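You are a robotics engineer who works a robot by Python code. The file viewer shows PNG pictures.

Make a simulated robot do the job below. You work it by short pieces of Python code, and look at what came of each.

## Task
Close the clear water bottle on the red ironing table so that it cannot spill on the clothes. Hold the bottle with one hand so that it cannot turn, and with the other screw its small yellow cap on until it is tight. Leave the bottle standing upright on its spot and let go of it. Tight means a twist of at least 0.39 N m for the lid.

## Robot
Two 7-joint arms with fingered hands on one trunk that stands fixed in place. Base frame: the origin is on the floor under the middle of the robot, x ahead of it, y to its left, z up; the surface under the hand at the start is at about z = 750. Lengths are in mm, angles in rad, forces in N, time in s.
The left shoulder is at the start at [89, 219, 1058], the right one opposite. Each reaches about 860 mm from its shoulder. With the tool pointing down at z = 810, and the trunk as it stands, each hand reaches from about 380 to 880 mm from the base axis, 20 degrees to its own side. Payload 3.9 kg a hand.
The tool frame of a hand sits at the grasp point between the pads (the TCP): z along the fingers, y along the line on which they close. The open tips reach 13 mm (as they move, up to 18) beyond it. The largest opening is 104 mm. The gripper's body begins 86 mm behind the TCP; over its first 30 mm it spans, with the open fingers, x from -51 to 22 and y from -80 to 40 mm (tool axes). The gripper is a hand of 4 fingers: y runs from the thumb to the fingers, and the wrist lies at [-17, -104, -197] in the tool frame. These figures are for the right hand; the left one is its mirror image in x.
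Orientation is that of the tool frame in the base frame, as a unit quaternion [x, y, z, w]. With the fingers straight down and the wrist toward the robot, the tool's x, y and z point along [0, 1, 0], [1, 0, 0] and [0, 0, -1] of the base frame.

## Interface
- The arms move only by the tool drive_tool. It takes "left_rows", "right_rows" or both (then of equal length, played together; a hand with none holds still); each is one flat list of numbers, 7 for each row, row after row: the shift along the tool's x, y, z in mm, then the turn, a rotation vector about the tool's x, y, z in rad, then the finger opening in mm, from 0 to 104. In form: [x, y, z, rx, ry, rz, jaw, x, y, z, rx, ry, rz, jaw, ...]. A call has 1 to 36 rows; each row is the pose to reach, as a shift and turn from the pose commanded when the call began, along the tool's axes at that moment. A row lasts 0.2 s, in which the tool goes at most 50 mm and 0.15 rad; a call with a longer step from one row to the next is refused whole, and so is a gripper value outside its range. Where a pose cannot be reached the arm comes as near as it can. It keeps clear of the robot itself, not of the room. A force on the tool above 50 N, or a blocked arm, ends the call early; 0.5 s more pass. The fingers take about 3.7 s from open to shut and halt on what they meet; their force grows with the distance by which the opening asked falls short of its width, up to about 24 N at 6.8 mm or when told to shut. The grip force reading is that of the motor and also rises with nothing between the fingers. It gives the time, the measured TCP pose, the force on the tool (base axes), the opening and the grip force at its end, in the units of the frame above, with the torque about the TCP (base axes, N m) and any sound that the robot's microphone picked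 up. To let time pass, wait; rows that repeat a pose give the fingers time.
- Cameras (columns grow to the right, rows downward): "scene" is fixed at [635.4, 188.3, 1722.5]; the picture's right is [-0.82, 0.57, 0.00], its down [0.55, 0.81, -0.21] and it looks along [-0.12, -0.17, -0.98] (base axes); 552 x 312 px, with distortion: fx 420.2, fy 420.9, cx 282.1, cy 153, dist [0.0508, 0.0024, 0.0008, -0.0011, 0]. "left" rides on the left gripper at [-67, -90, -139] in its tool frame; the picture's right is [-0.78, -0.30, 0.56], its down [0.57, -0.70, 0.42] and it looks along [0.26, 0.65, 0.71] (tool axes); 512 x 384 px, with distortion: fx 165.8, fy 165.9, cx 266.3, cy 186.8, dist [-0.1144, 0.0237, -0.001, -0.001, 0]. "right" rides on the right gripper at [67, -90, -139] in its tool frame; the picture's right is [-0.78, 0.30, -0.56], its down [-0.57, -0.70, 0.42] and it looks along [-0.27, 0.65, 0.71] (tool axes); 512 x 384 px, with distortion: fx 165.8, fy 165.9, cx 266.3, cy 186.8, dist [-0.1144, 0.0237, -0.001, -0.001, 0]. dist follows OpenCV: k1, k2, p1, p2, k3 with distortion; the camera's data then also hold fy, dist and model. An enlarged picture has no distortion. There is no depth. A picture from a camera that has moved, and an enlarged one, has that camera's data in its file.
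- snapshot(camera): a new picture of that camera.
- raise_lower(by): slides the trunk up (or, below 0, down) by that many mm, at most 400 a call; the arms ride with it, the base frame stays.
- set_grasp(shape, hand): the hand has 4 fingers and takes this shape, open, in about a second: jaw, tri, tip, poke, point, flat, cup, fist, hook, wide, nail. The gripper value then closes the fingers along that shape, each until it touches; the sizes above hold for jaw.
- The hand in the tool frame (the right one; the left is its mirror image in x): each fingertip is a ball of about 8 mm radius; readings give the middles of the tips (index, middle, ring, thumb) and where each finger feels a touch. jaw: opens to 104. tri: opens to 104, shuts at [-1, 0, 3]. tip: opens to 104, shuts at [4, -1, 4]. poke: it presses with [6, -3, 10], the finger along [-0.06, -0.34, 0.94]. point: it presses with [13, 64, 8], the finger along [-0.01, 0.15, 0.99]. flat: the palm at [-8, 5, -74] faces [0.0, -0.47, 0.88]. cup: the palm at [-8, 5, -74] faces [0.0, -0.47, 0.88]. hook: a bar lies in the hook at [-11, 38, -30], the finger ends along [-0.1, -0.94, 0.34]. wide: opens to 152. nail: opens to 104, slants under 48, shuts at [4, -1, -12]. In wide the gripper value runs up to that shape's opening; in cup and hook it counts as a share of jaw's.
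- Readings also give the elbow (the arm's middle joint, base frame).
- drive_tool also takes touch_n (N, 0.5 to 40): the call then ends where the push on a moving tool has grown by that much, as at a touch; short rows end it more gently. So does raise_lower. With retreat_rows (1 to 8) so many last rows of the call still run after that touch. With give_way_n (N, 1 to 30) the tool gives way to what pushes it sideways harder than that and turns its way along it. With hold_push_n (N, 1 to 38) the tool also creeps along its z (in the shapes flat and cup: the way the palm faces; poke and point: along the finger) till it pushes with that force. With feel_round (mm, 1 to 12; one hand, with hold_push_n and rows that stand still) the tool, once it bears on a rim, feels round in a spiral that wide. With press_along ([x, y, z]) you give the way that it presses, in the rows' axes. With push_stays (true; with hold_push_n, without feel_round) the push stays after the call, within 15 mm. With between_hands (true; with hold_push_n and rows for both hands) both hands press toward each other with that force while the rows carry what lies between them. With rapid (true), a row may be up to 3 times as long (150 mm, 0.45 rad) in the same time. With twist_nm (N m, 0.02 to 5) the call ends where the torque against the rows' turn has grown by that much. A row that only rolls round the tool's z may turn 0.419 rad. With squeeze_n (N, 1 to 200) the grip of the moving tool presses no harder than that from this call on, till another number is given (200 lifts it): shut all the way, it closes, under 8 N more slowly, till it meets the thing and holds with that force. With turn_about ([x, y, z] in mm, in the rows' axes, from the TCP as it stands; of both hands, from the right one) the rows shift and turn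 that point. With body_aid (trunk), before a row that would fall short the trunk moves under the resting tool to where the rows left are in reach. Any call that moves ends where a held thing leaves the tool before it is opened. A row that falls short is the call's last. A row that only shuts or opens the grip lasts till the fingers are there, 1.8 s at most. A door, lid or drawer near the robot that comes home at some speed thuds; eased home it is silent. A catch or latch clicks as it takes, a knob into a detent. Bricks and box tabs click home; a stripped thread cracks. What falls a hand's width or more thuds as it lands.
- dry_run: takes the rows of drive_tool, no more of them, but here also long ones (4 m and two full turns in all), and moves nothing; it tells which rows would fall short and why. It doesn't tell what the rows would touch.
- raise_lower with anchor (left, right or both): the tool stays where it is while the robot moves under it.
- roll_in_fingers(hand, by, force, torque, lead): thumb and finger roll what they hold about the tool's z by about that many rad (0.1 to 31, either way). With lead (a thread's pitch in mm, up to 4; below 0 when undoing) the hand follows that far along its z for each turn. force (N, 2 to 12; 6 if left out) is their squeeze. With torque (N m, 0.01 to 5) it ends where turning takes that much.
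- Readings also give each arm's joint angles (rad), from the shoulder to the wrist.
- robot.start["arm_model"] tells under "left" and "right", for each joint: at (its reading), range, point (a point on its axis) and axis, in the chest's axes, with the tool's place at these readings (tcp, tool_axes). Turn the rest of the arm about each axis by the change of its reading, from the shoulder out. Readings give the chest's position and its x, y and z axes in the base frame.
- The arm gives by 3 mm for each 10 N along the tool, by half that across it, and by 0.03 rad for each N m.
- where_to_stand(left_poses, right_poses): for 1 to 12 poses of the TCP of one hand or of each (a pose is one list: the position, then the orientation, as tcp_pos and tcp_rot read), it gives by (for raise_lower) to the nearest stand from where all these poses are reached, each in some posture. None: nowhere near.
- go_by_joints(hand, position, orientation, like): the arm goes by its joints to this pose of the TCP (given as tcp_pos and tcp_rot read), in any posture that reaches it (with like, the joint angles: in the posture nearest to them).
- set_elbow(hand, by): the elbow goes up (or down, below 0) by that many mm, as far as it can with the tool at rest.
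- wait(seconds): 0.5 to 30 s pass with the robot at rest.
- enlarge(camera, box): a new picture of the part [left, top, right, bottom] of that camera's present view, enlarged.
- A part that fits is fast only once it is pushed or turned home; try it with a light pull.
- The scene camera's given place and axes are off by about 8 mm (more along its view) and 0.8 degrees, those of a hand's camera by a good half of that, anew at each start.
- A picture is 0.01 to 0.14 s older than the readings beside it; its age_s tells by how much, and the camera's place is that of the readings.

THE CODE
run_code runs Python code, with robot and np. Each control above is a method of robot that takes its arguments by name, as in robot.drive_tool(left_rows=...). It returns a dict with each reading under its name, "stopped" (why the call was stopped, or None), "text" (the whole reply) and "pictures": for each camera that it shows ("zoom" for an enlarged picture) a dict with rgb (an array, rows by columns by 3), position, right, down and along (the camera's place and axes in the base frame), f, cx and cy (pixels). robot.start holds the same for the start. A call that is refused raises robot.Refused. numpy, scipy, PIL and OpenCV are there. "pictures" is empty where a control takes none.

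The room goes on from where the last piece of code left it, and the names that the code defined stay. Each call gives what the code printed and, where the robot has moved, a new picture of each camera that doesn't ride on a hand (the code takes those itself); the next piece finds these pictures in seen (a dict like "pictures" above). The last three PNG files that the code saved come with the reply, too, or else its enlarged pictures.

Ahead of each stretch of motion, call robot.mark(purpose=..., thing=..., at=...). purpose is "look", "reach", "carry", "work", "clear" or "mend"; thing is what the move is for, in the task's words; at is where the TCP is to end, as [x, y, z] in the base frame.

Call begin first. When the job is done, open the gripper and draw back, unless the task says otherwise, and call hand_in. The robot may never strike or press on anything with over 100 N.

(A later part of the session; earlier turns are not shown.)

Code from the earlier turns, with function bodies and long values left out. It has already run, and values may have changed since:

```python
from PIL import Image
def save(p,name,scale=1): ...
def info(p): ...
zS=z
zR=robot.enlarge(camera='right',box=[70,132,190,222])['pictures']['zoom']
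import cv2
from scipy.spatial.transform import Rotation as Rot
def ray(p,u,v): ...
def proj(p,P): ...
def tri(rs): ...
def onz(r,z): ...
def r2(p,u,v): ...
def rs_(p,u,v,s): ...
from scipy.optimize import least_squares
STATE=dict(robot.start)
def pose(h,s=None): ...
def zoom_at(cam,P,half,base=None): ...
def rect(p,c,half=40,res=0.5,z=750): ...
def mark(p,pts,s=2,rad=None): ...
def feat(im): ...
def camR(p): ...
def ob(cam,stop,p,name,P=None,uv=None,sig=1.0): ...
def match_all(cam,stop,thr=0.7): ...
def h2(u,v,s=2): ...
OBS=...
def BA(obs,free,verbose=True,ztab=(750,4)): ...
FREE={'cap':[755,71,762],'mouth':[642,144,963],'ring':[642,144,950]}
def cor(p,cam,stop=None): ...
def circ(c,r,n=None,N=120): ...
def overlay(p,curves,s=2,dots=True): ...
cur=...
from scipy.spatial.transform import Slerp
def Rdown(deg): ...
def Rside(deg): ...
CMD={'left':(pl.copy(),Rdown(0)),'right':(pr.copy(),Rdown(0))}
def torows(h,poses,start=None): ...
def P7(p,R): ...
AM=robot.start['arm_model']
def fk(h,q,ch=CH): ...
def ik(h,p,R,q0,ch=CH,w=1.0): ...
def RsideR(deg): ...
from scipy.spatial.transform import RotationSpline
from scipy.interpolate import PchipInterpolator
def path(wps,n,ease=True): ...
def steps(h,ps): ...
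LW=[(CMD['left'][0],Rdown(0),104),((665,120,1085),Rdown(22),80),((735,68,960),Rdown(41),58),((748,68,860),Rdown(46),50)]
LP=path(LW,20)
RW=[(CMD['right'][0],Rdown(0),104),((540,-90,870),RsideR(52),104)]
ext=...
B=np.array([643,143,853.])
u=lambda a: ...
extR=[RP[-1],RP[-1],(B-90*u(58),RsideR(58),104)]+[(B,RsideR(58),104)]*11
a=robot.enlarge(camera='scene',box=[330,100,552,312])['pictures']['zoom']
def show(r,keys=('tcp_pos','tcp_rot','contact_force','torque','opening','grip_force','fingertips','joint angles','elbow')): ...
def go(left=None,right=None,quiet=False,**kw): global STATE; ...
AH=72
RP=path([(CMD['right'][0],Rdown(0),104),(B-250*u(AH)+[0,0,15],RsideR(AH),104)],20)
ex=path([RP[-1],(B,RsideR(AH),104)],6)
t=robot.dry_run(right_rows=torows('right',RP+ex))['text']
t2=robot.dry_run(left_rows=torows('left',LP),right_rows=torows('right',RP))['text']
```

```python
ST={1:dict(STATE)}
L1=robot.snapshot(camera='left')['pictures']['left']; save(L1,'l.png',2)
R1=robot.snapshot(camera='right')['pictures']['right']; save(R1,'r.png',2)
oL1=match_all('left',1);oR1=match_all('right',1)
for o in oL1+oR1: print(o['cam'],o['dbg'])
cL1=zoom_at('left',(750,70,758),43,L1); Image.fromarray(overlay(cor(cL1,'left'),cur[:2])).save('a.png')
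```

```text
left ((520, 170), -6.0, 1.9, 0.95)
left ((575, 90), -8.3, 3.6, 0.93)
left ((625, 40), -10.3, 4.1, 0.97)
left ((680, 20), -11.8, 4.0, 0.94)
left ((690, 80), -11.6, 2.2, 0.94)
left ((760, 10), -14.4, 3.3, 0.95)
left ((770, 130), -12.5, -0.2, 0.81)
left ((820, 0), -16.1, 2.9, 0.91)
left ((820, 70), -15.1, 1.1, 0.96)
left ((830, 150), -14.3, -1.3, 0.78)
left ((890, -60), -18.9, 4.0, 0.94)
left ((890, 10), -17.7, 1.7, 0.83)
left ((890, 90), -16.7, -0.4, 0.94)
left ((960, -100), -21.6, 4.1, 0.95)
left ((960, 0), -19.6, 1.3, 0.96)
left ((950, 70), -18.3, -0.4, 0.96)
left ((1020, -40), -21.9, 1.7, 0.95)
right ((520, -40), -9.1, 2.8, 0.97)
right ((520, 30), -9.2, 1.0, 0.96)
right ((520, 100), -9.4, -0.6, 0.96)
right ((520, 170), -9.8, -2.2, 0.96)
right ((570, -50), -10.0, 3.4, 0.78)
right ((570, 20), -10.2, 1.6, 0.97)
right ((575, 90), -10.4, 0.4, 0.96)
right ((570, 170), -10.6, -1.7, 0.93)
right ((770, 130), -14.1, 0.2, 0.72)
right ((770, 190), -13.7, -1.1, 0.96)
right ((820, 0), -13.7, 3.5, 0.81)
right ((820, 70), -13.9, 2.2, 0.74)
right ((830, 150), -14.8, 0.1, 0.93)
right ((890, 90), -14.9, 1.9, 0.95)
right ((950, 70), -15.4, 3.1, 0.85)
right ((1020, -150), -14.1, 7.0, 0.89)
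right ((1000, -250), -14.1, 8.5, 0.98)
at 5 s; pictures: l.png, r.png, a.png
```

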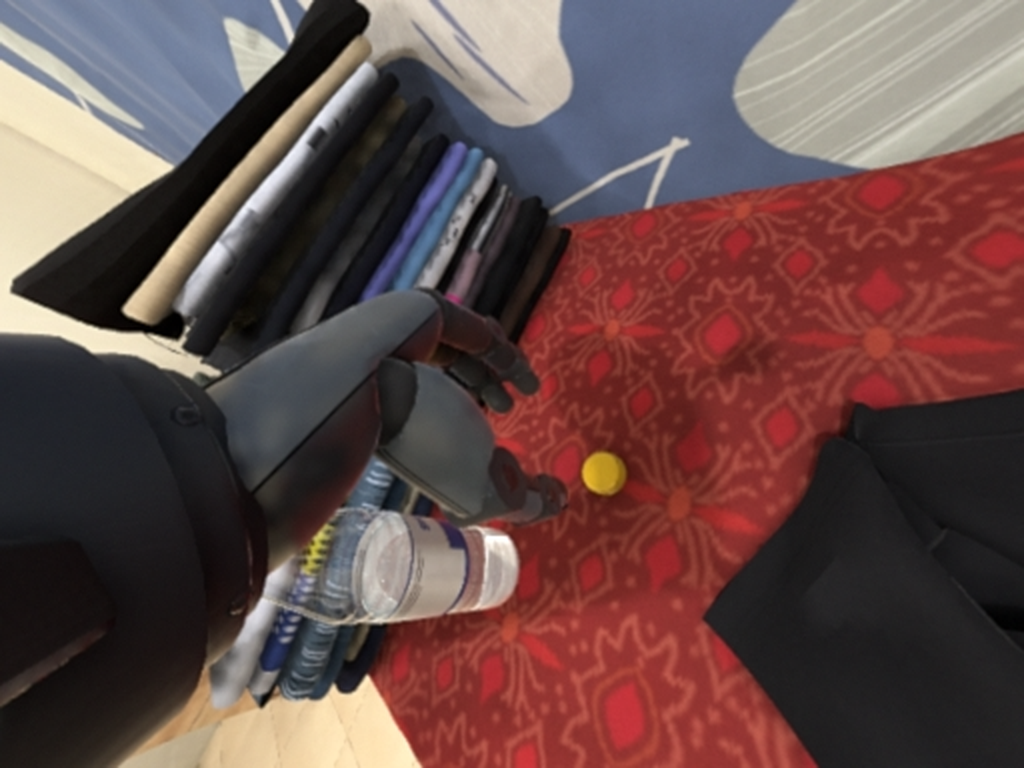

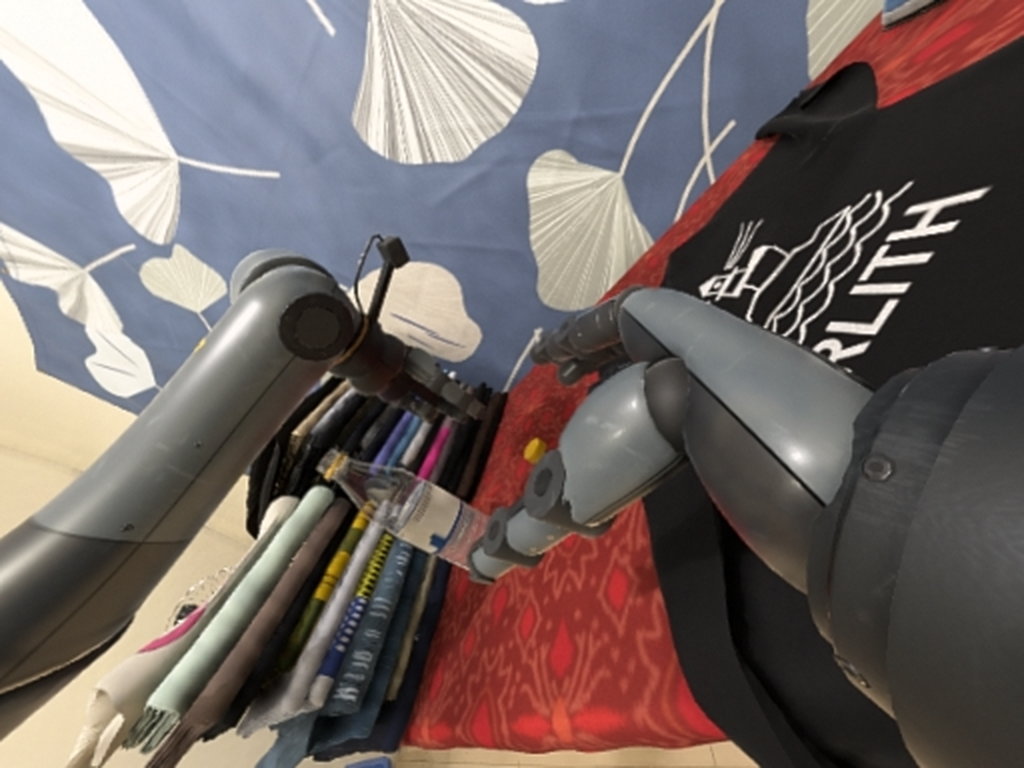

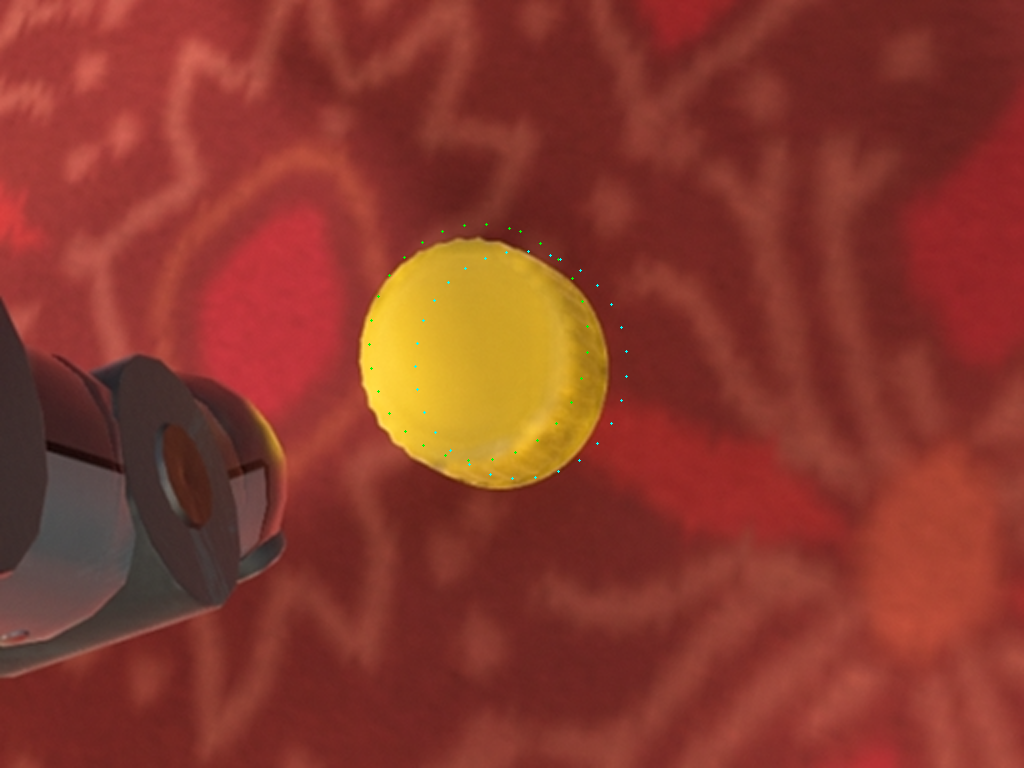

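```python
OBS+=[o for o in oL1+oR1 if o['dbg'][3]>0.88]
E=BA(OBS,FREE)
cR1=zoom_at('right',(750,70,758),43,R1); nR1=zoom_at('right',(643,143,955),43,R1)
def yellow(p,near):
    im=p['rgb'].astype(float); m=((im[...,1]>0.55*im[...,0])&(im[...,2]<0.62*im[...,1])&(im[...,0]>70)).astype(np.uint8)
    m=cv2.morphologyEx(m,cv2.MORPH_CLOSE,np.ones((3,3)))
    cs,_=cv2.findContours(m,cv2.RETR_EXTERNAL,cv2.CHAIN_APPROX_NONE); uv=proj(p,np.array(near,float))[0]
    cs=[c[:,0].astype(float) for c in cs if len(c)>40]
    return min(cs,key=lambda c:np.linalg.norm(c.mean(0)-uv))
def sil_res(p,pts,model):
    h=cv2.convexHull(proj(p,model).astype(np.float32),returnPoints=False)[:,0]; H=proj(p,model)[h]
    e=np.roll(H,-1,0)-H; L=np.linalg.norm(e,axis=1); k=L>1e-6; n=np.stack([e[k,1],-e[k,0]],1)/L[k,None]; H=H[k]
    if np.mean(np.sum((H-H.mean(0))*n,1))<0:n=-n
    return (pts@n.T-np.sum(H*n,1)).max(1)+0.5
def capmodel(c,r,h,n=(0,0,1)):
    n=np.array(n,float);n/=np.linalg.norm(n); c=np.array(c,float)
    return np.vstack([circ(c,r,n),circ(c+n*(h-1.2),r,n),circ(c+n*h,r-1.2,n)])
vs=[cor(zS,'scene'),cor(zR,'right',0),cor(cL1,'left',1),cor(cR1,'right',1)]
cs=[yellow(p,(750,70,758)) for p in vs]
s=least_squares(lambda x:np.concatenate([sil_res(p,c,capmodel(x[:3],x[3],x[4])) for p,c in zip(vs,cs)]),[750,70,750,15.5,14],loss='soft_l1',diff_step=1e-5)
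print(s.x.round(2),np.abs(s.fun).mean()); CAP=s.x
bx,by,bz=E['mouth']
cur=[circ(CAP[:3],CAP[3]),circ(CAP[:3]+[0,0,CAP[4]],CAP[3]-1.2),circ((bx,by,bz),12.6),circ(E['ring'],16)]
Image.fromarray(overlay(vs[2],cur)).save('a.png');Image.fromarray(overlay(vs[3],cur)).save('b.png');Image.fromarray(overlay(cor(nR1,'right',1),cur)).save('c.png')
```

```text
rms 0.351400026902684 table 751.6 0.6
scene [-1.  -6.3 28.1 -3.7  8.2  3.3]
left [ 1.3 -0.5 -1.2 -6.4 -2.5 -3.8]
right [-0.6  1.   4.   3.8  4.8  4.7]
('left', 0) [ 0.   0.4  0.1 -0.6 -0.1  0.8]
('right', 0) [ 0.3 -0.1  0.6  0.1  0.9 -0.2]
('left', 1) [ 0.  -0.4 -0.1  0.4  0.  -1. ]
('right', 1) [-0.3  0.1 -0.6  0.1 -0.7  0.4]
cap [747.9  71.7 768.7] [1.3 0.7 1.9]
mouth [641.6 143.4 963.4] [0.9 0.6 1. ]
ring [641.3 143.5 950.6] [0.9 0.6 1. ]
[749.58  70.89 751.79  15.69  12.2 ] 0.5759656164855852
at 5 s; pictures: a.png, b.png, c.png
```

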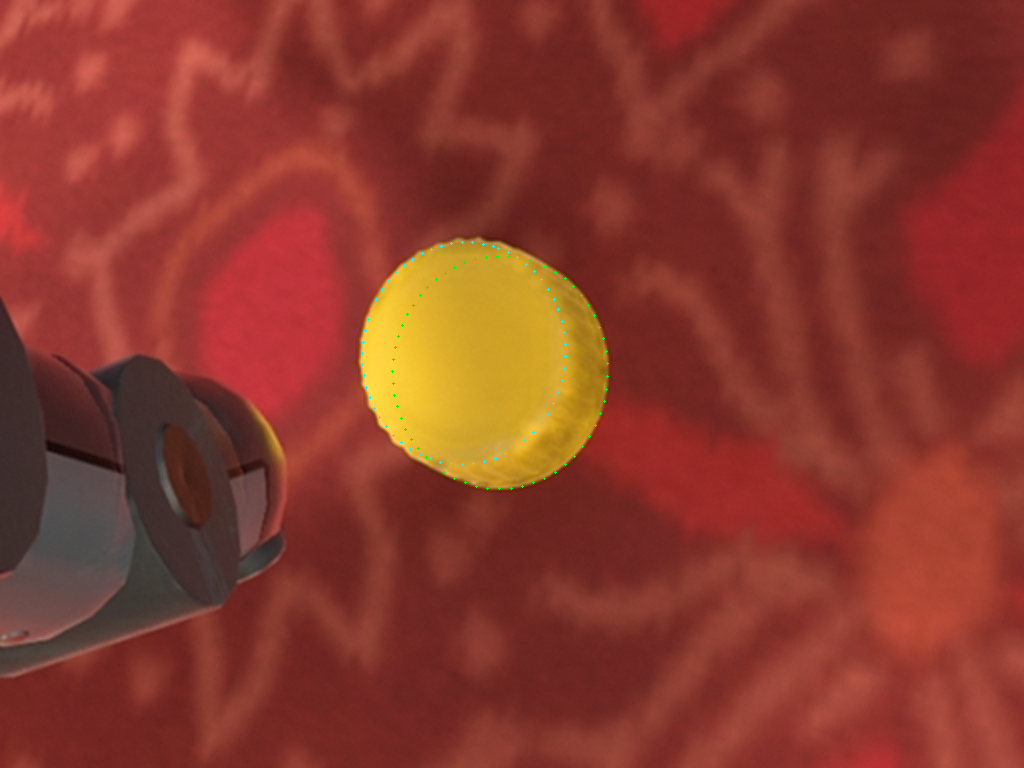

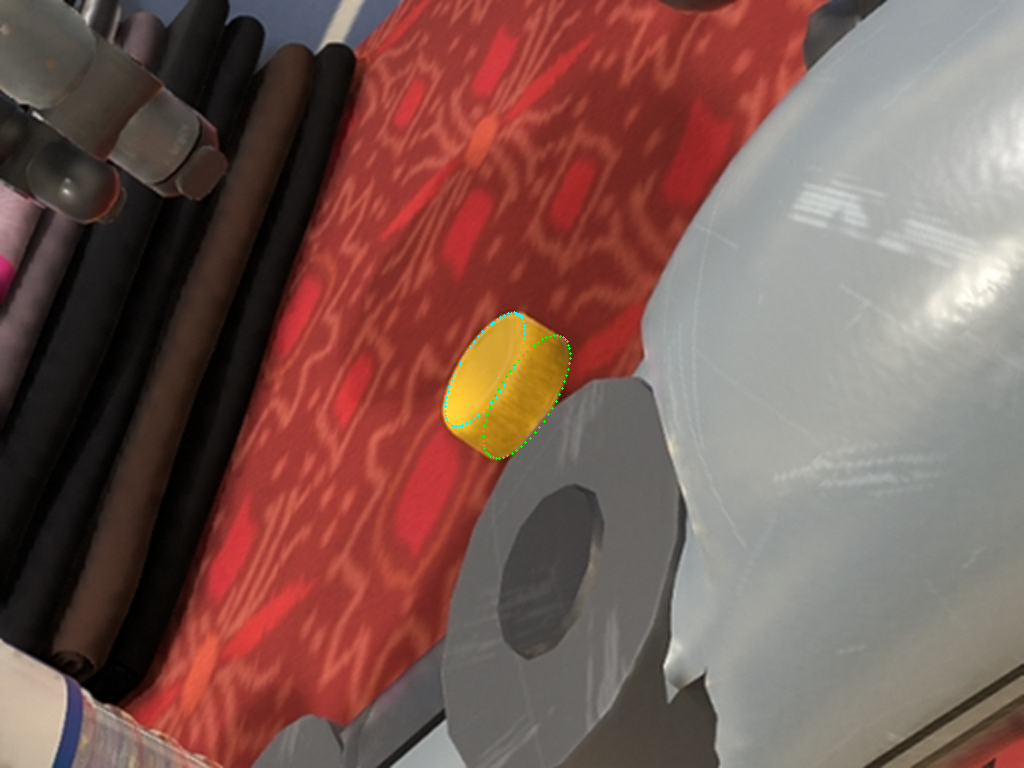

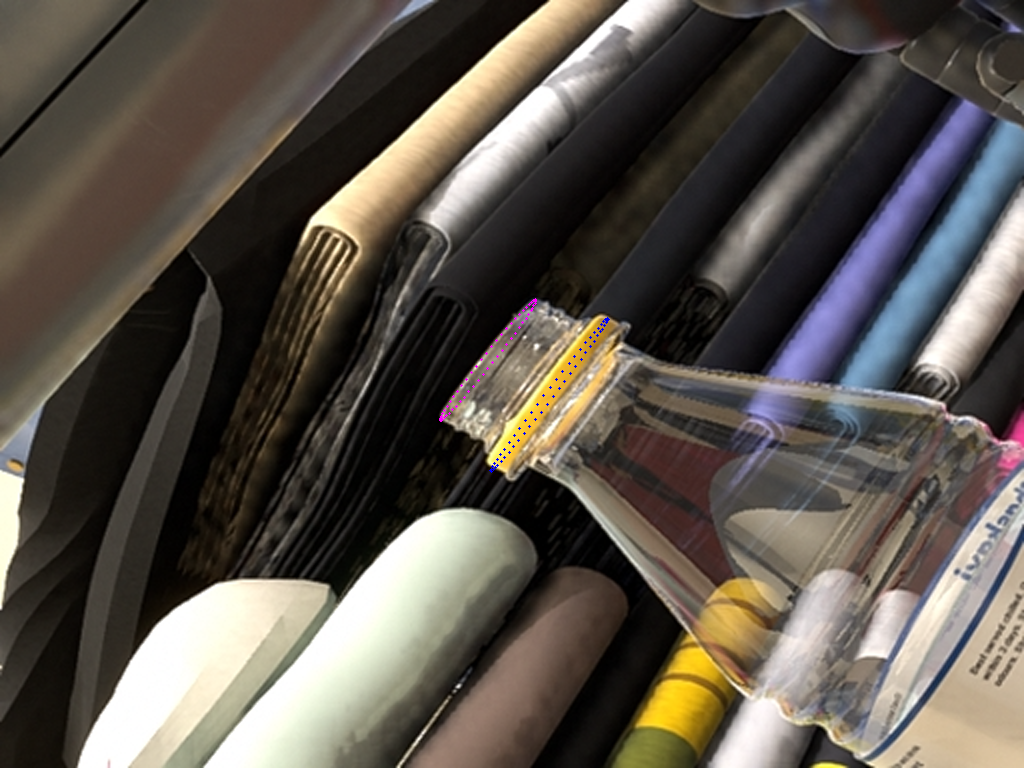

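```python
CMD['left']=pose('left'); CMD['right']=pose('right')
T=np.array([749.1,70.4,772.])
ps=path([(CMD['left'][0],CMD['left'][1],50),(T,Rdown(46),42)],6)
print(robot.dry_run(left_rows=torows('left',ps+[(T-[0,0,11],Rdown(46),42)]))['text'])
r=go(ps,quiet=True); print(r['stopped'],r['left_tcp_pos'],r['left_contact_force'],r['left_fingertips'])
if not r['stopped']:
    r=go([(T-[0,0,d],Rdown(46),42) for d in (2.5,4.5,6,7,8,9,10,11)],touch_n=2)
cR2=zoom_at('right',(750,70,762),43); cL2=zoom_at('left',(750,70,758),55)
p_,R_=pose('left');tips=[p_+R_@np.array(t) for t in STATE['left_fingertips']]
Image.fromarray(overlay(cor(cR2,'right',1),cur[:2])).save('a.png');Image.fromarray(overlay(cor(cL2,'left'),cur[:2])).save('b.png')
```

```text
every row is in reach
left fingertips at the last pose, as now bent (base frame): [[778.0, 87.0, 757.0], [763.0, 101.0, 757.0], [721.0, 85.0, 815.0], [724.0, 45.0, 758.0]]
None [746.8, 72.8, 771.7] [-0.3, -0.3, 1.0] [[-8.7, 28.7, 4.2], [10.7, 29.1, 4.0], [29.1, -6.8, -53.4], [-0.1, -30.2, 3.2]]
STOPPED: stopped in row 8 (left hand): the force on the tool changed by as much as was asked; the commanded pose now lies on the row's line, as far along as the tool got
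time: 9.4
left_tcp_pos: [747.7, 70.8, 763.0]
left_tcp_rot: [0.373, 0.928, 0.0, -0.003]
left_contact_force: [0.4, 0.0, 1.0]
left_torque: [0.01, -0.01, 0.01]
left_opening: 42.1
left_grip_force: 0.0
left_shape: tri
left_fingertips: [[-8.6, 28.1, 4.3], [10.7, 29.1, 4.0], [29.1, -6.8, -53.4], [-0.1, -30.2, 3.2]]
left_touch: [[-14.9, 29.4, 12.8], -, -, -]
left_joint angles: [1.337, 0.262, -1.312, 0.82, 0.777, -1.45, 1.716]
left_elbow: [372.6, 198.1, 994.1]
right_tcp_pos: [563.7, -93.9, 867.6]
right_tcp_rot: [0.572, 0.414, 0.572, -0.417]
right_contact_force: [0.2, -0.1, 1.0]
right_torque: [-0.01, -0.01, -0.03]
right_opening: 103.6
right_grip_force: 0.0
right_shape: jaw
right_fingertips: [[12.1, 58.0, 3.4], [-10.9, 60.1, 4.4], [-35.2, 60.1, 0.6], [-0.8, -59.7, 1.1]]
right_joint angles: [0.237, 1.103, -0.572, 1.888, -2.107, -0.133, -1.56]
right_elbow: [149.0, -472.7, 911.7]
left joints allow a turn about the tool's z of: [1.92, -0.175]
trunk travel left (down, up): [-497.0, 443.0]
chest position: [-1.0, 0.4, 1044.0]
chest axes: [[1.0, 0.0, 0.0], [0.0, 1.0, 0.0001], [0.0, -0.0001, 1.0]]
stopped in row 8 (left hand): the force on the tool changed by as much as was asked; the commanded pose now lies on the row's line, as far along as the tool got
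at 9 s; pictures: scene, a.png, b.png
```

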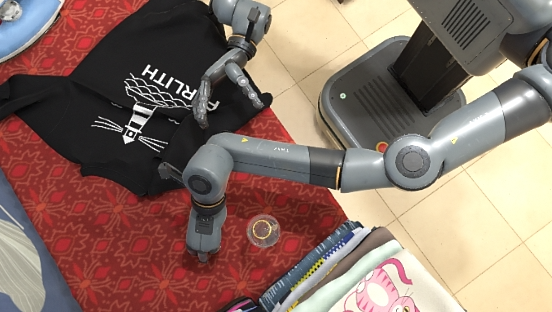

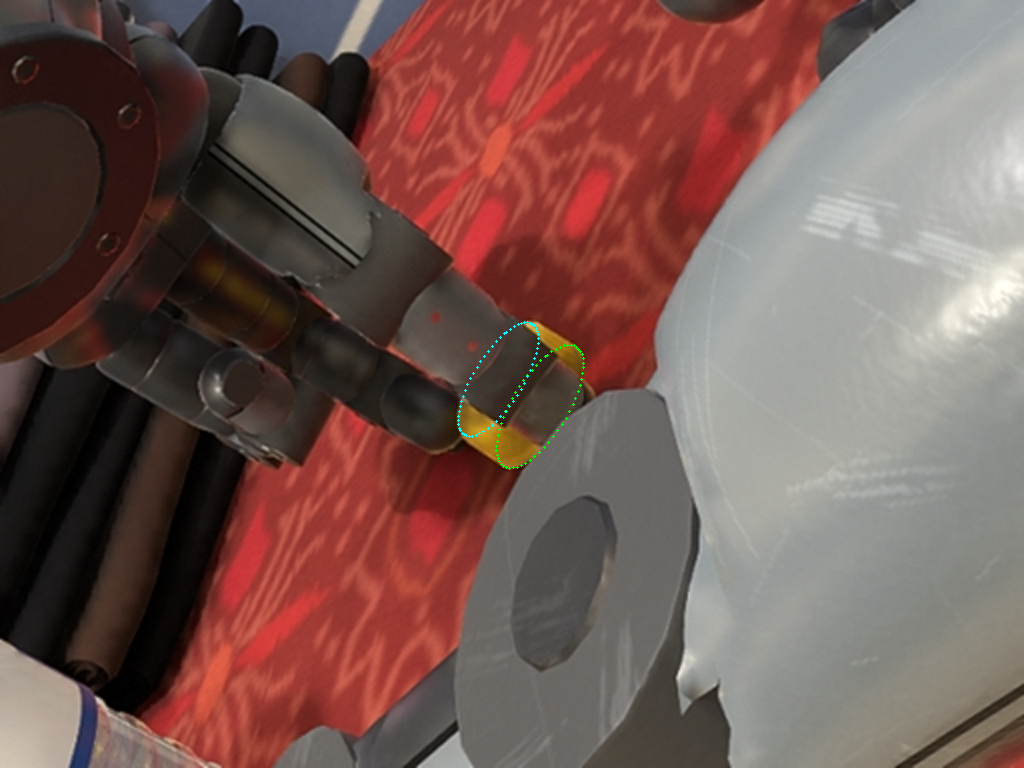

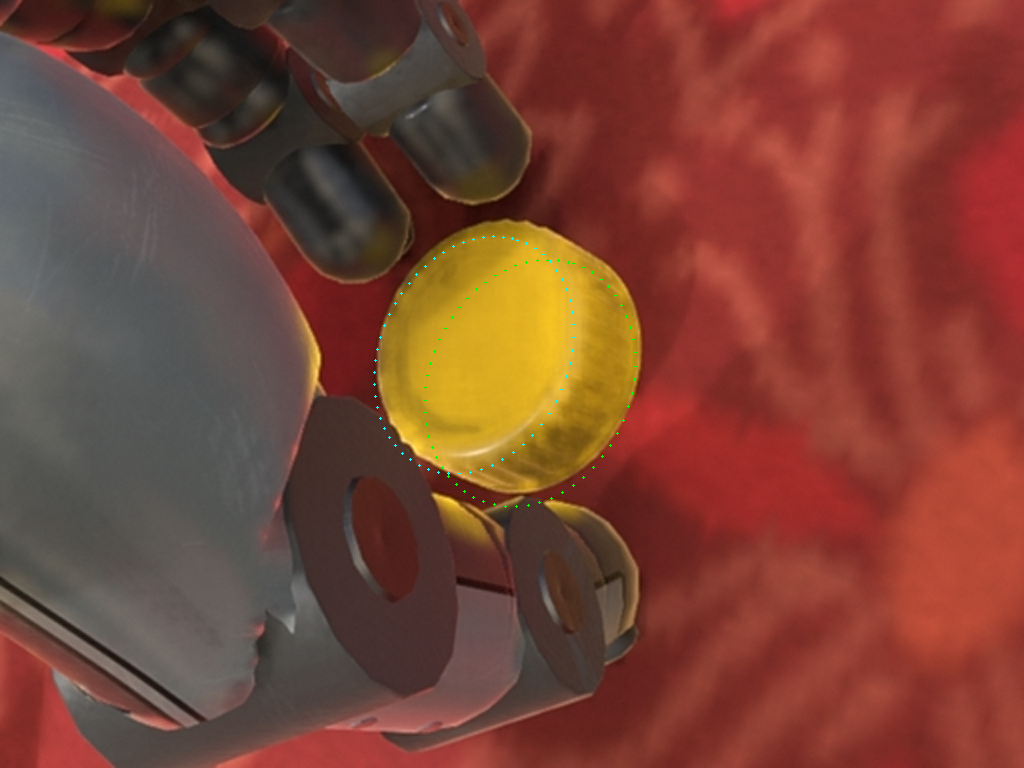

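```python
ST[2]=dict(STATE)
oL2=match_all('left',2); print([(o['dbg']) for o in oL2])
OBS+=[o for o in oL2 if o['dbg'][3]>0.88]
E=BA(OBS,FREE,ztab=(750.2,0.6))
v=cor(cL2,'left',2); c=yellow(v,(750,70,758))
s=least_squares(lambda x:sil_res(v,c,capmodel((x[0],x[1],E['zt']),x[2],x[3])),[750,70,15.5,12],loss='soft_l1',diff_step=1e-5)
print(s.x, R_.T@(np.array([s.x[0],s.x[1],E['zt']])-p_))
vs=[cor(zS,'scene'),cor(zR,'right',0),cor(cL1,'left',1),cor(cR1,'right',1),v]
cs=[yellow(p,(750,70,758)) for p in vs]
s=least_squares(lambda x:np.concatenate([sil_res(p,c,capmodel(x[:3],x[3],x[4])) for p,c in zip(vs,cs)]),[750,70,750,15.5,14],loss='soft_l1',diff_step=1e-5)
print(s.x.round(2),np.abs(s.fun).mean()); CAP=s.x
Image.fromarray(mark(cor(cL2,'left'),tips,2,8)).save('b.png')
```

```text
[((680, 20), -10.7, 4.0, 0.96), ((760, 10), -12.6, 3.1, 0.91), ((820, 0), -13.9, 2.3, 0.84), ((820, 70), -12.5, 1.3, 0.85), ((890, -60), -16.0, 2.7, 0.93), ((890, 10), -14.8, 1.1, 0.95), ((890, 90), -13.4, -0.1, 0.98), ((960, 0), -15.7, 0.6, 0.97), ((950, 70), -14.2, -0.4, 0.97), ((1020, -40), -17.8, 0.2, 0.96)]
rms 0.39227982257367444 table 750.9 0.4
scene [-0.8 -6.3 28.1 -4.1  7.5  3.4]
left [ 1.4 -0.1 -0.5 -6.5 -2.5 -4.9]
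right [-0.3  1.   4.5  3.9  4.9  4.7]
('left', 0) [-0.1  0.4  0.  -0.1 -0.1  1.2]
('right', 0) [ 0.1 -0.1  0.7  0.2  0.8 -0. ]
('left', 1) [ 0.2 -1.  -0.4  1.1  0.5 -0.3]
('right', 1) [-0.1  0.1 -0.7 -0.  -0.6  0.2]
('left', 2) [-0.2  0.6  0.4 -1.2 -0.5 -1.1]
cap [748.6  71.7 768. ] [1.2 0.7 1.8]
mouth [642.1 143.5 962.7] [0.9 0.6 1. ]
ring [641.9 143.6 950. ] [0.9 0.6 1. ]
[749.89942931  72.70550553  17.16509152   8.89939242] [-0.33611622  2.92464183 12.07763894]
[750.21  70.9  751.41  15.84  11.85] 1.9017447456719658
at 9 s; pictures: b.png
```

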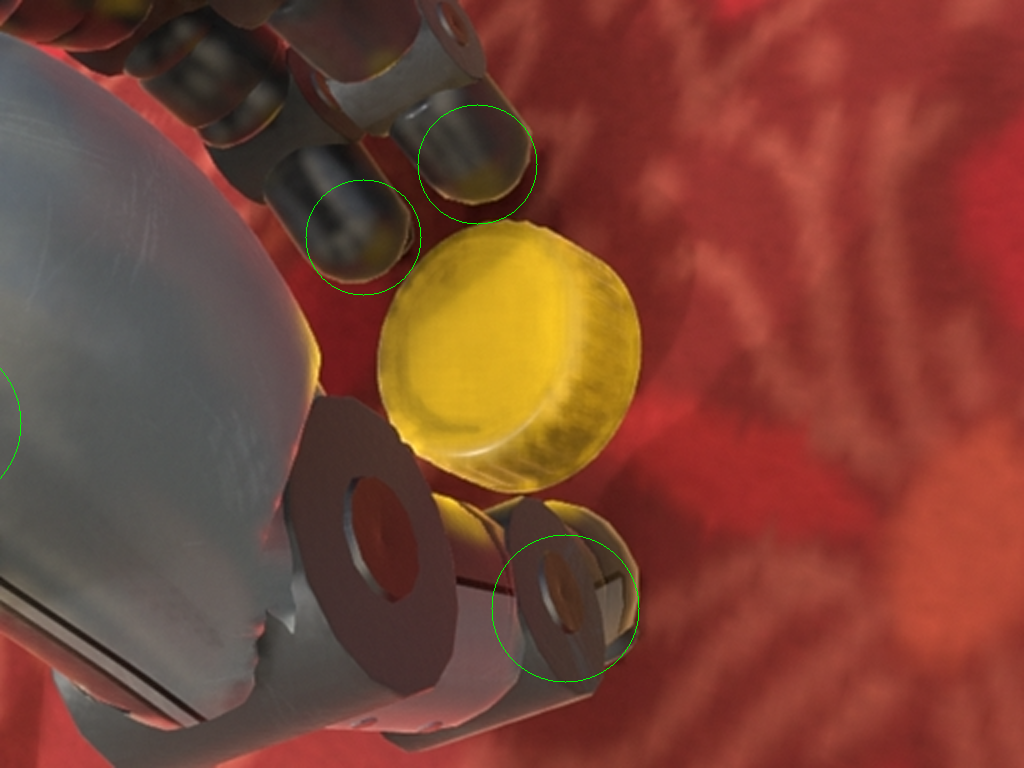

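```python
CMD['left']=pose('left'); p_,R_=CMD['left']
r=go([(p_+R_@np.array([0,0.5,-0.3]),R_,20)]*2,squeeze_n=14)
cR3=zoom_at('right',(750,70,762),43); cL3=zoom_at('left',(750,70,758),55)
Image.fromarray(overlay(cor(cR3,'right',1),cur[:2])).save('a.png');save(cL3,'b.png',2)
```

```text
STOPPED: None
time: 10.9
left_tcp_pos: [747.6, 70.5, 763.1]
left_tcp_rot: [0.374, 0.928, 0.0, -0.003]
left_contact_force: [-0.6, 0.6, 1.2]
left_torque: [-0.01, -0.01, 0.01]
left_opening: 26.3
left_grip_force: 10.0
left_shape: tri
left_fingertips: [[-8.7, 21.9, 4.0], [11.1, 20.4, 3.0], [30.8, -5.8, -63.6], [-0.2, -20.1, 2.3]]
left_touch: [[-7.7, 16.5, 3.9], [7.6, 13.9, 2.0], -, [0.0, -13.8, 1.8]]
left_joint angles: [1.339, 0.262, -1.312, 0.82, 0.777, -1.45, 1.716]
left_elbow: [372.6, 198.1, 994.1]
right_tcp_pos: [563.6, -93.9, 867.6]
right_tcp_rot: [0.573, 0.414, 0.571, -0.417]
right_contact_force: [-0.3, -0.3, 0.8]
right_torque: [0.01, 0.02, -0.01]
right_opening: 103.6
right_grip_force: 0.0
right_shape: jaw
right_fingertips: [[12.1, 58.0, 3.4], [-10.9, 60.1, 4.4], [-35.2, 60.1, 0.6], [-0.8, -59.7, 1.1]]
right_joint angles: [0.237, 1.103, -0.572, 1.888, -2.107, -0.133, -1.56]
right_elbow: [149.0, -472.7, 911.7]
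left joints allow a turn about the tool's z of: [1.92, -0.175]
trunk travel left (down, up): [-497.0, 443.0]
chest position: [-1.0, 0.4, 1044.0]
chest axes: [[1.0, 0.0, 0.0], [0.0, 1.0, 0.0001], [0.0, -0.0001, 1.0]]
at 11 s; pictures: scene, a.png, b.png
```

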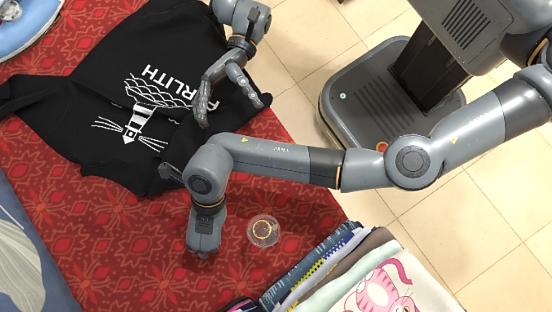

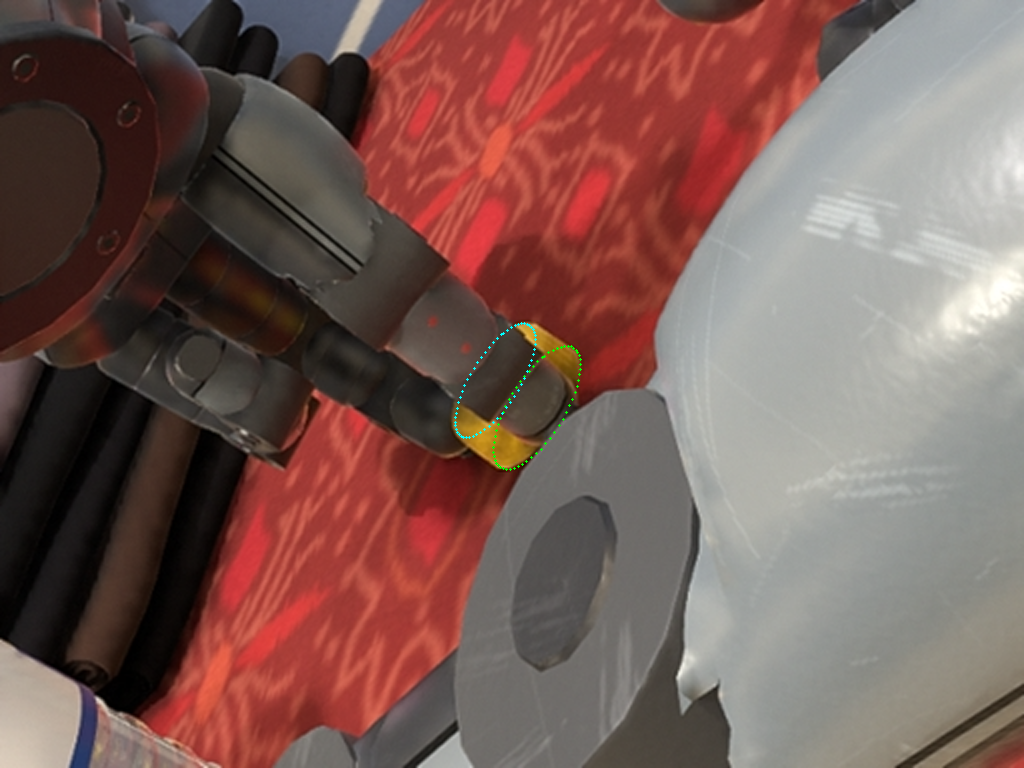

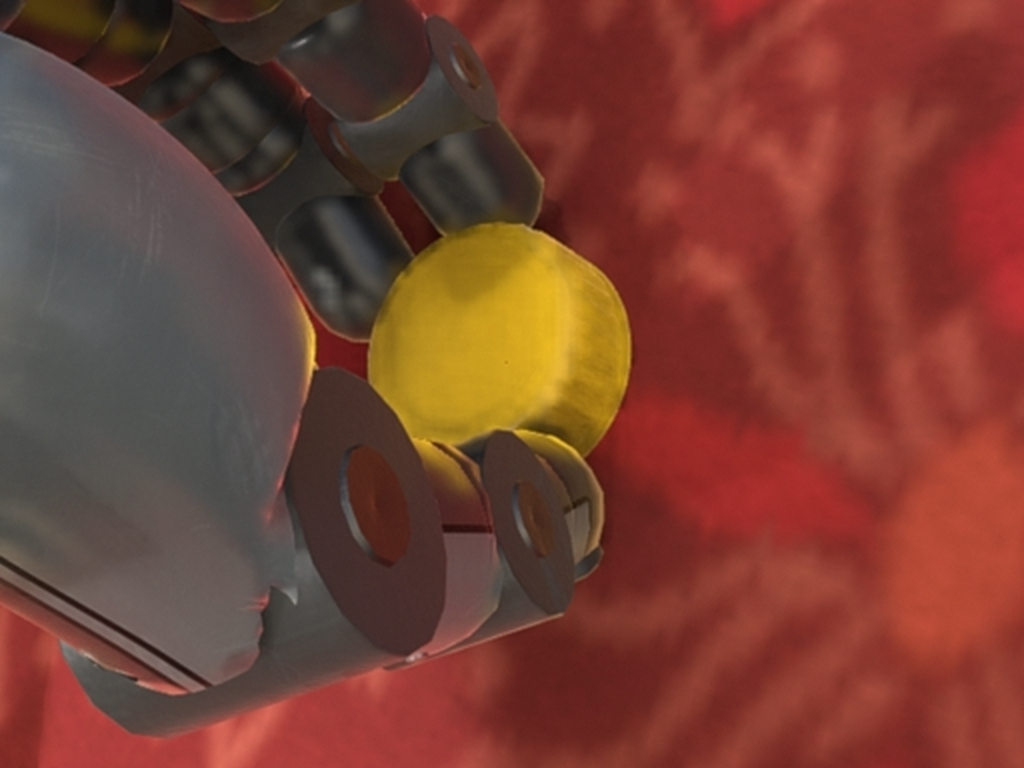

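```python
ST[3]=dict(STATE)
M=np.array([642.0,143.5,962.5])
p0,R0c=CMD['left']
LP=path([(p0,R0c,20),((747,71,835),Rdown(47),20),((727,84,962),Rdown(58),20),((682,117,1000),Rdown(77),20),((642,142.5,988),Rdown(92),20)],20)
G=np.array([642.,143.5,853])+2*u(AH)
RP=[(CMD['right'][0],CMD['right'][1],104)]*7+path([(CMD['right'][0],CMD['right'][1],104),(G,RsideR(AH),96)],13)
print(steps('left',LP),steps('right',RP))
t=robot.dry_run(left_rows=torows('left',LP),right_rows=torows('right',RP))['text'];print(t)
for a_,b_ in zip(LP,RP): print(np.round(a_[0]),np.round(b_[0]))
if t.startswith('every'):
    robot.mark(purpose='carry',thing='small yellow cap',at=[642,143,975])
    r=go(LP,RP)
    L4=robot.snapshot(camera='left')['pictures']['left']; save(L4,'l.png',2)
    R4=robot.snapshot(camera='right')['pictures']['right']; save(R4,'r.png',2)
```

```text
(np.float64(26.1), np.float64(0.087)) (np.float64(26.7), np.float64(0.0))
every row is in reach
left fingertips at the last pose, as now bent (base frame): [[650.0, 164.0, 984.0], [630.0, 161.0, 985.0], [611.0, 134.0, 1051.0], [642.0, 121.0, 986.0]]
right fingertips at the last pose, as now bent (base frame): [[700.0, 130.0, 865.0], [701.0, 131.0, 842.0], [700.0, 127.0, 818.0], [586.0, 165.0, 853.0]]
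[748.  71. 770.] [564. -94. 868.]
[748.  71. 781.] [564. -94. 868.]
[748.  71. 795.] [564. -94. 868.]
[748.  71. 811.] [564. -94. 868.]
[747.  71. 830.] [564. -94. 868.]
[746.  71. 852.] [564. -94. 868.]
[744.  72. 876.] [564. -94. 868.]
[741.  75. 902.] [566. -86. 867.]
[737.  77. 927.] [571. -73. 866.]
[732.  81. 949.] [576. -56. 865.]
[726.  85. 965.] [583. -35. 864.]
[716.  92. 979.] [591. -12. 863.]
[704. 101. 991.] [599.  13. 861.]
[691. 111. 998.] [607.  38. 860.]
[ 680.  119. 1000.] [616.  63. 858.]
[669. 125. 999.] [623.  86. 857.]
[660. 131. 997.] [630. 107. 855.]
[652. 136. 994.] [636. 125. 854.]
[646. 140. 991.] [640. 138. 853.]
[642. 143. 988.] [643. 145. 853.]
STOPPED: None
time: 15.4
left_tcp_pos: [642.8, 141.4, 988.7]
left_tcp_rot: [-0.015, 1.0, 0.001, 0.0]
left_contact_force: [-0.5, -0.3, 0.4]
left_torque: [0.0, -0.02, 0.02]
left_opening: 24.9
left_grip_force: 10.3
left_shape: tri
left_fingertips: [[-9.1, 20.8, 3.7], [11.1, 19.6, 3.3], [30.2, -4.2, -64.0], [-1.4, -20.0, 3.0]]
left_touch: [[-6.4, 15.6, 2.7], [7.7, 13.8, 3.6], -, [-0.5, -14.1, 3.2]]
left_joint angles: [1.906, 0.665, -1.632, 1.279, 1.644, -2.002, 2.464]
left_elbow: [354.2, 258.7, 1179.2]
right_tcp_pos: [644.1, 145.7, 851.6]
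right_tcp_rot: [0.572, 0.414, 0.572, -0.417]
right_contact_force: [0.2, -0.2, 0.1]
right_torque: [0.03, 0.0, 0.03]
right_opening: 91.6
right_grip_force: 0.0
right_shape: jaw
right_fingertips: [[11.6, 55.8, 4.2], [-10.7, 56.5, 3.8], [-34.5, 55.8, -0.9], [-0.7, -56.6, 2.5]]
right_joint angles: [0.443, 0.117, -0.459, 1.4, -2.525, 0.159, -1.871]
right_elbow: [226.0, -233.0, 793.6]
left joints allow a turn about the tool's z of: [3.84, -0.524]
right joints allow a turn about the tool's z of: [0.349, -1.745]
trunk travel left (down, up): [-497.0, 443.0]
chest position: [-0.6, 0.5, 1043.8]
chest axes: [[1.0, 0.0, -0.0004], [0.0, 1.0, 0.0], [0.0004, 0.0, 1.0]]
at 15 s; pictures: scene, l.png, r.png
```

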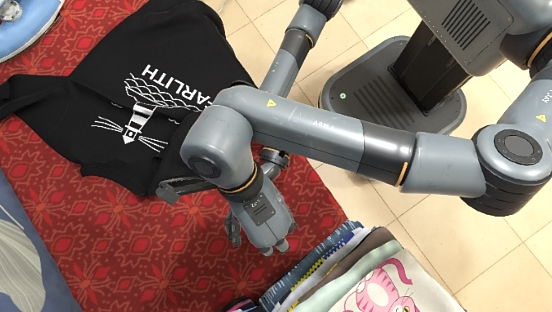

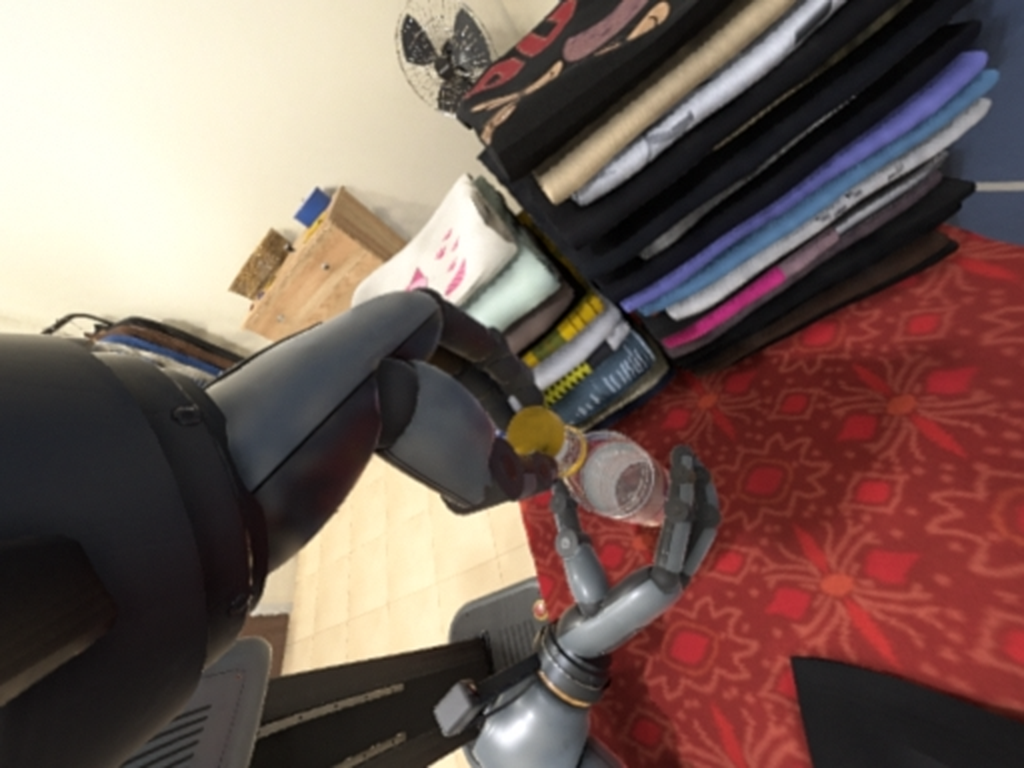

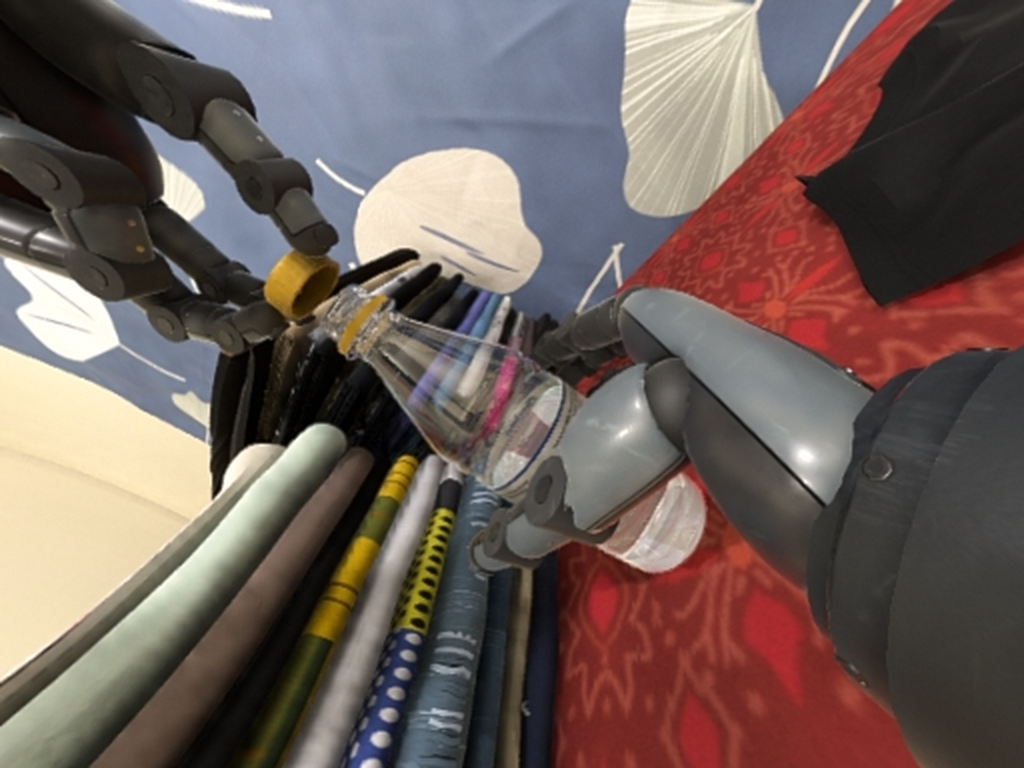

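```python
ST[4]=dict(STATE)
oL4=match_all('left',4);oR4=match_all('right',4)
print([(o['dbg']) for o in oL4]);print([(o['dbg']) for o in oR4])
OBS+=[o for o in oL4+oR4 if o['dbg'][3]>0.88]
E=BA(OBS,FREE,ztab=(750.2,0.6))
nR4=zoom_at('right',(642,143,968),55,R4); nL4=zoom_at('left',(642,143,968),48,L4)
bR4=zoom_at('right',(642,143,870),140,R4)
p_,R_=pose('left'); cb=p_+R_@np.array([0,1.2,12.7])
cur=[circ(cb,15.6),circ(cb+[0,0,12],14.5),circ(E['mouth'],12.6),circ(E['ring'],16)]
bx,by,bz=E['mouth']; bcur=[circ((bx,by,z),32.3) for z in(880,865,820,760)]
Image.fromarray(overlay(cor(nR4,'right',4),cur)).save('a.png');Image.fromarray(overlay(cor(nL4,'left',4),cur)).save('b.png');Image.fromarray(overlay(cor(bR4,'right',4),cur+bcur)).save('c.png')
```

```text
[((625, -30), -14.5, 4.9, 0.96), ((680, 20), -15.0, 2.9, 0.96), ((760, 10), -17.7, 2.0, 0.94), ((770, 130), -16.1, -1.8, 0.96), ((770, 190), -15.0, -3.5, 0.95), ((820, 70), -18.3, -0.5, 0.94), ((830, 150), -17.4, -3.0, 0.95), ((890, 90), -20.4, -2.4, 0.96)]
[((760, 10), -11.0, -1.3, 0.72), ((820, 0), -11.5, -1.2, 0.96), ((890, -60), -11.5, -0.3, 0.75), ((890, 10), -12.2, -1.3, 0.96), ((960, -100), -11.4, -0.2, 0.97), ((960, 0), -12.1, -1.0, 0.99), ((1020, -150), -11.4, 0.3, 0.96), ((1020, -40), -12.5, -0.5, 0.98), ((1000, -250), -10.8, 0.7, 0.97)]
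rms 0.40559010989790795 table 751.0 0.4
scene [-0.4 -5.9 27.9 -2.7  7.   3. ]
left [ 1.7 -0.1 -1.2 -7.2 -1.7 -6.1]
right [0.1 1.2 3.9 4.  4.8 4.2]
('left', 0) [-0.1  0.4  0.1  0.2 -0.3  1.6]
('right', 0) [ 0.1  0.   0.9 -0.1  1.1 -0.5]
('left', 1) [ 0.1 -0.8 -0.3  0.8  0.3  0.3]
('right', 1) [-0.1 -0.1 -0.8  0.2 -0.7  0.4]
('left', 2) [-0.2  0.9  0.4 -1.5 -0.6 -0.6]
('left', 4) [ 0.2 -0.5 -0.3  0.2  0.5 -1.6]
('right', 4) [ 0.   0.1 -0.   0.  -0.2  0.3]
cap [748.1  71.  768.1] [1.  0.6 1.8]
mouth [641.6 142.9 962.8] [0.7 0.5 0.9]
ring [641.3 143.1 950. ] [0.7 0.5 1. ]
at 15 s; pictures: a.png, b.png, c.png
```

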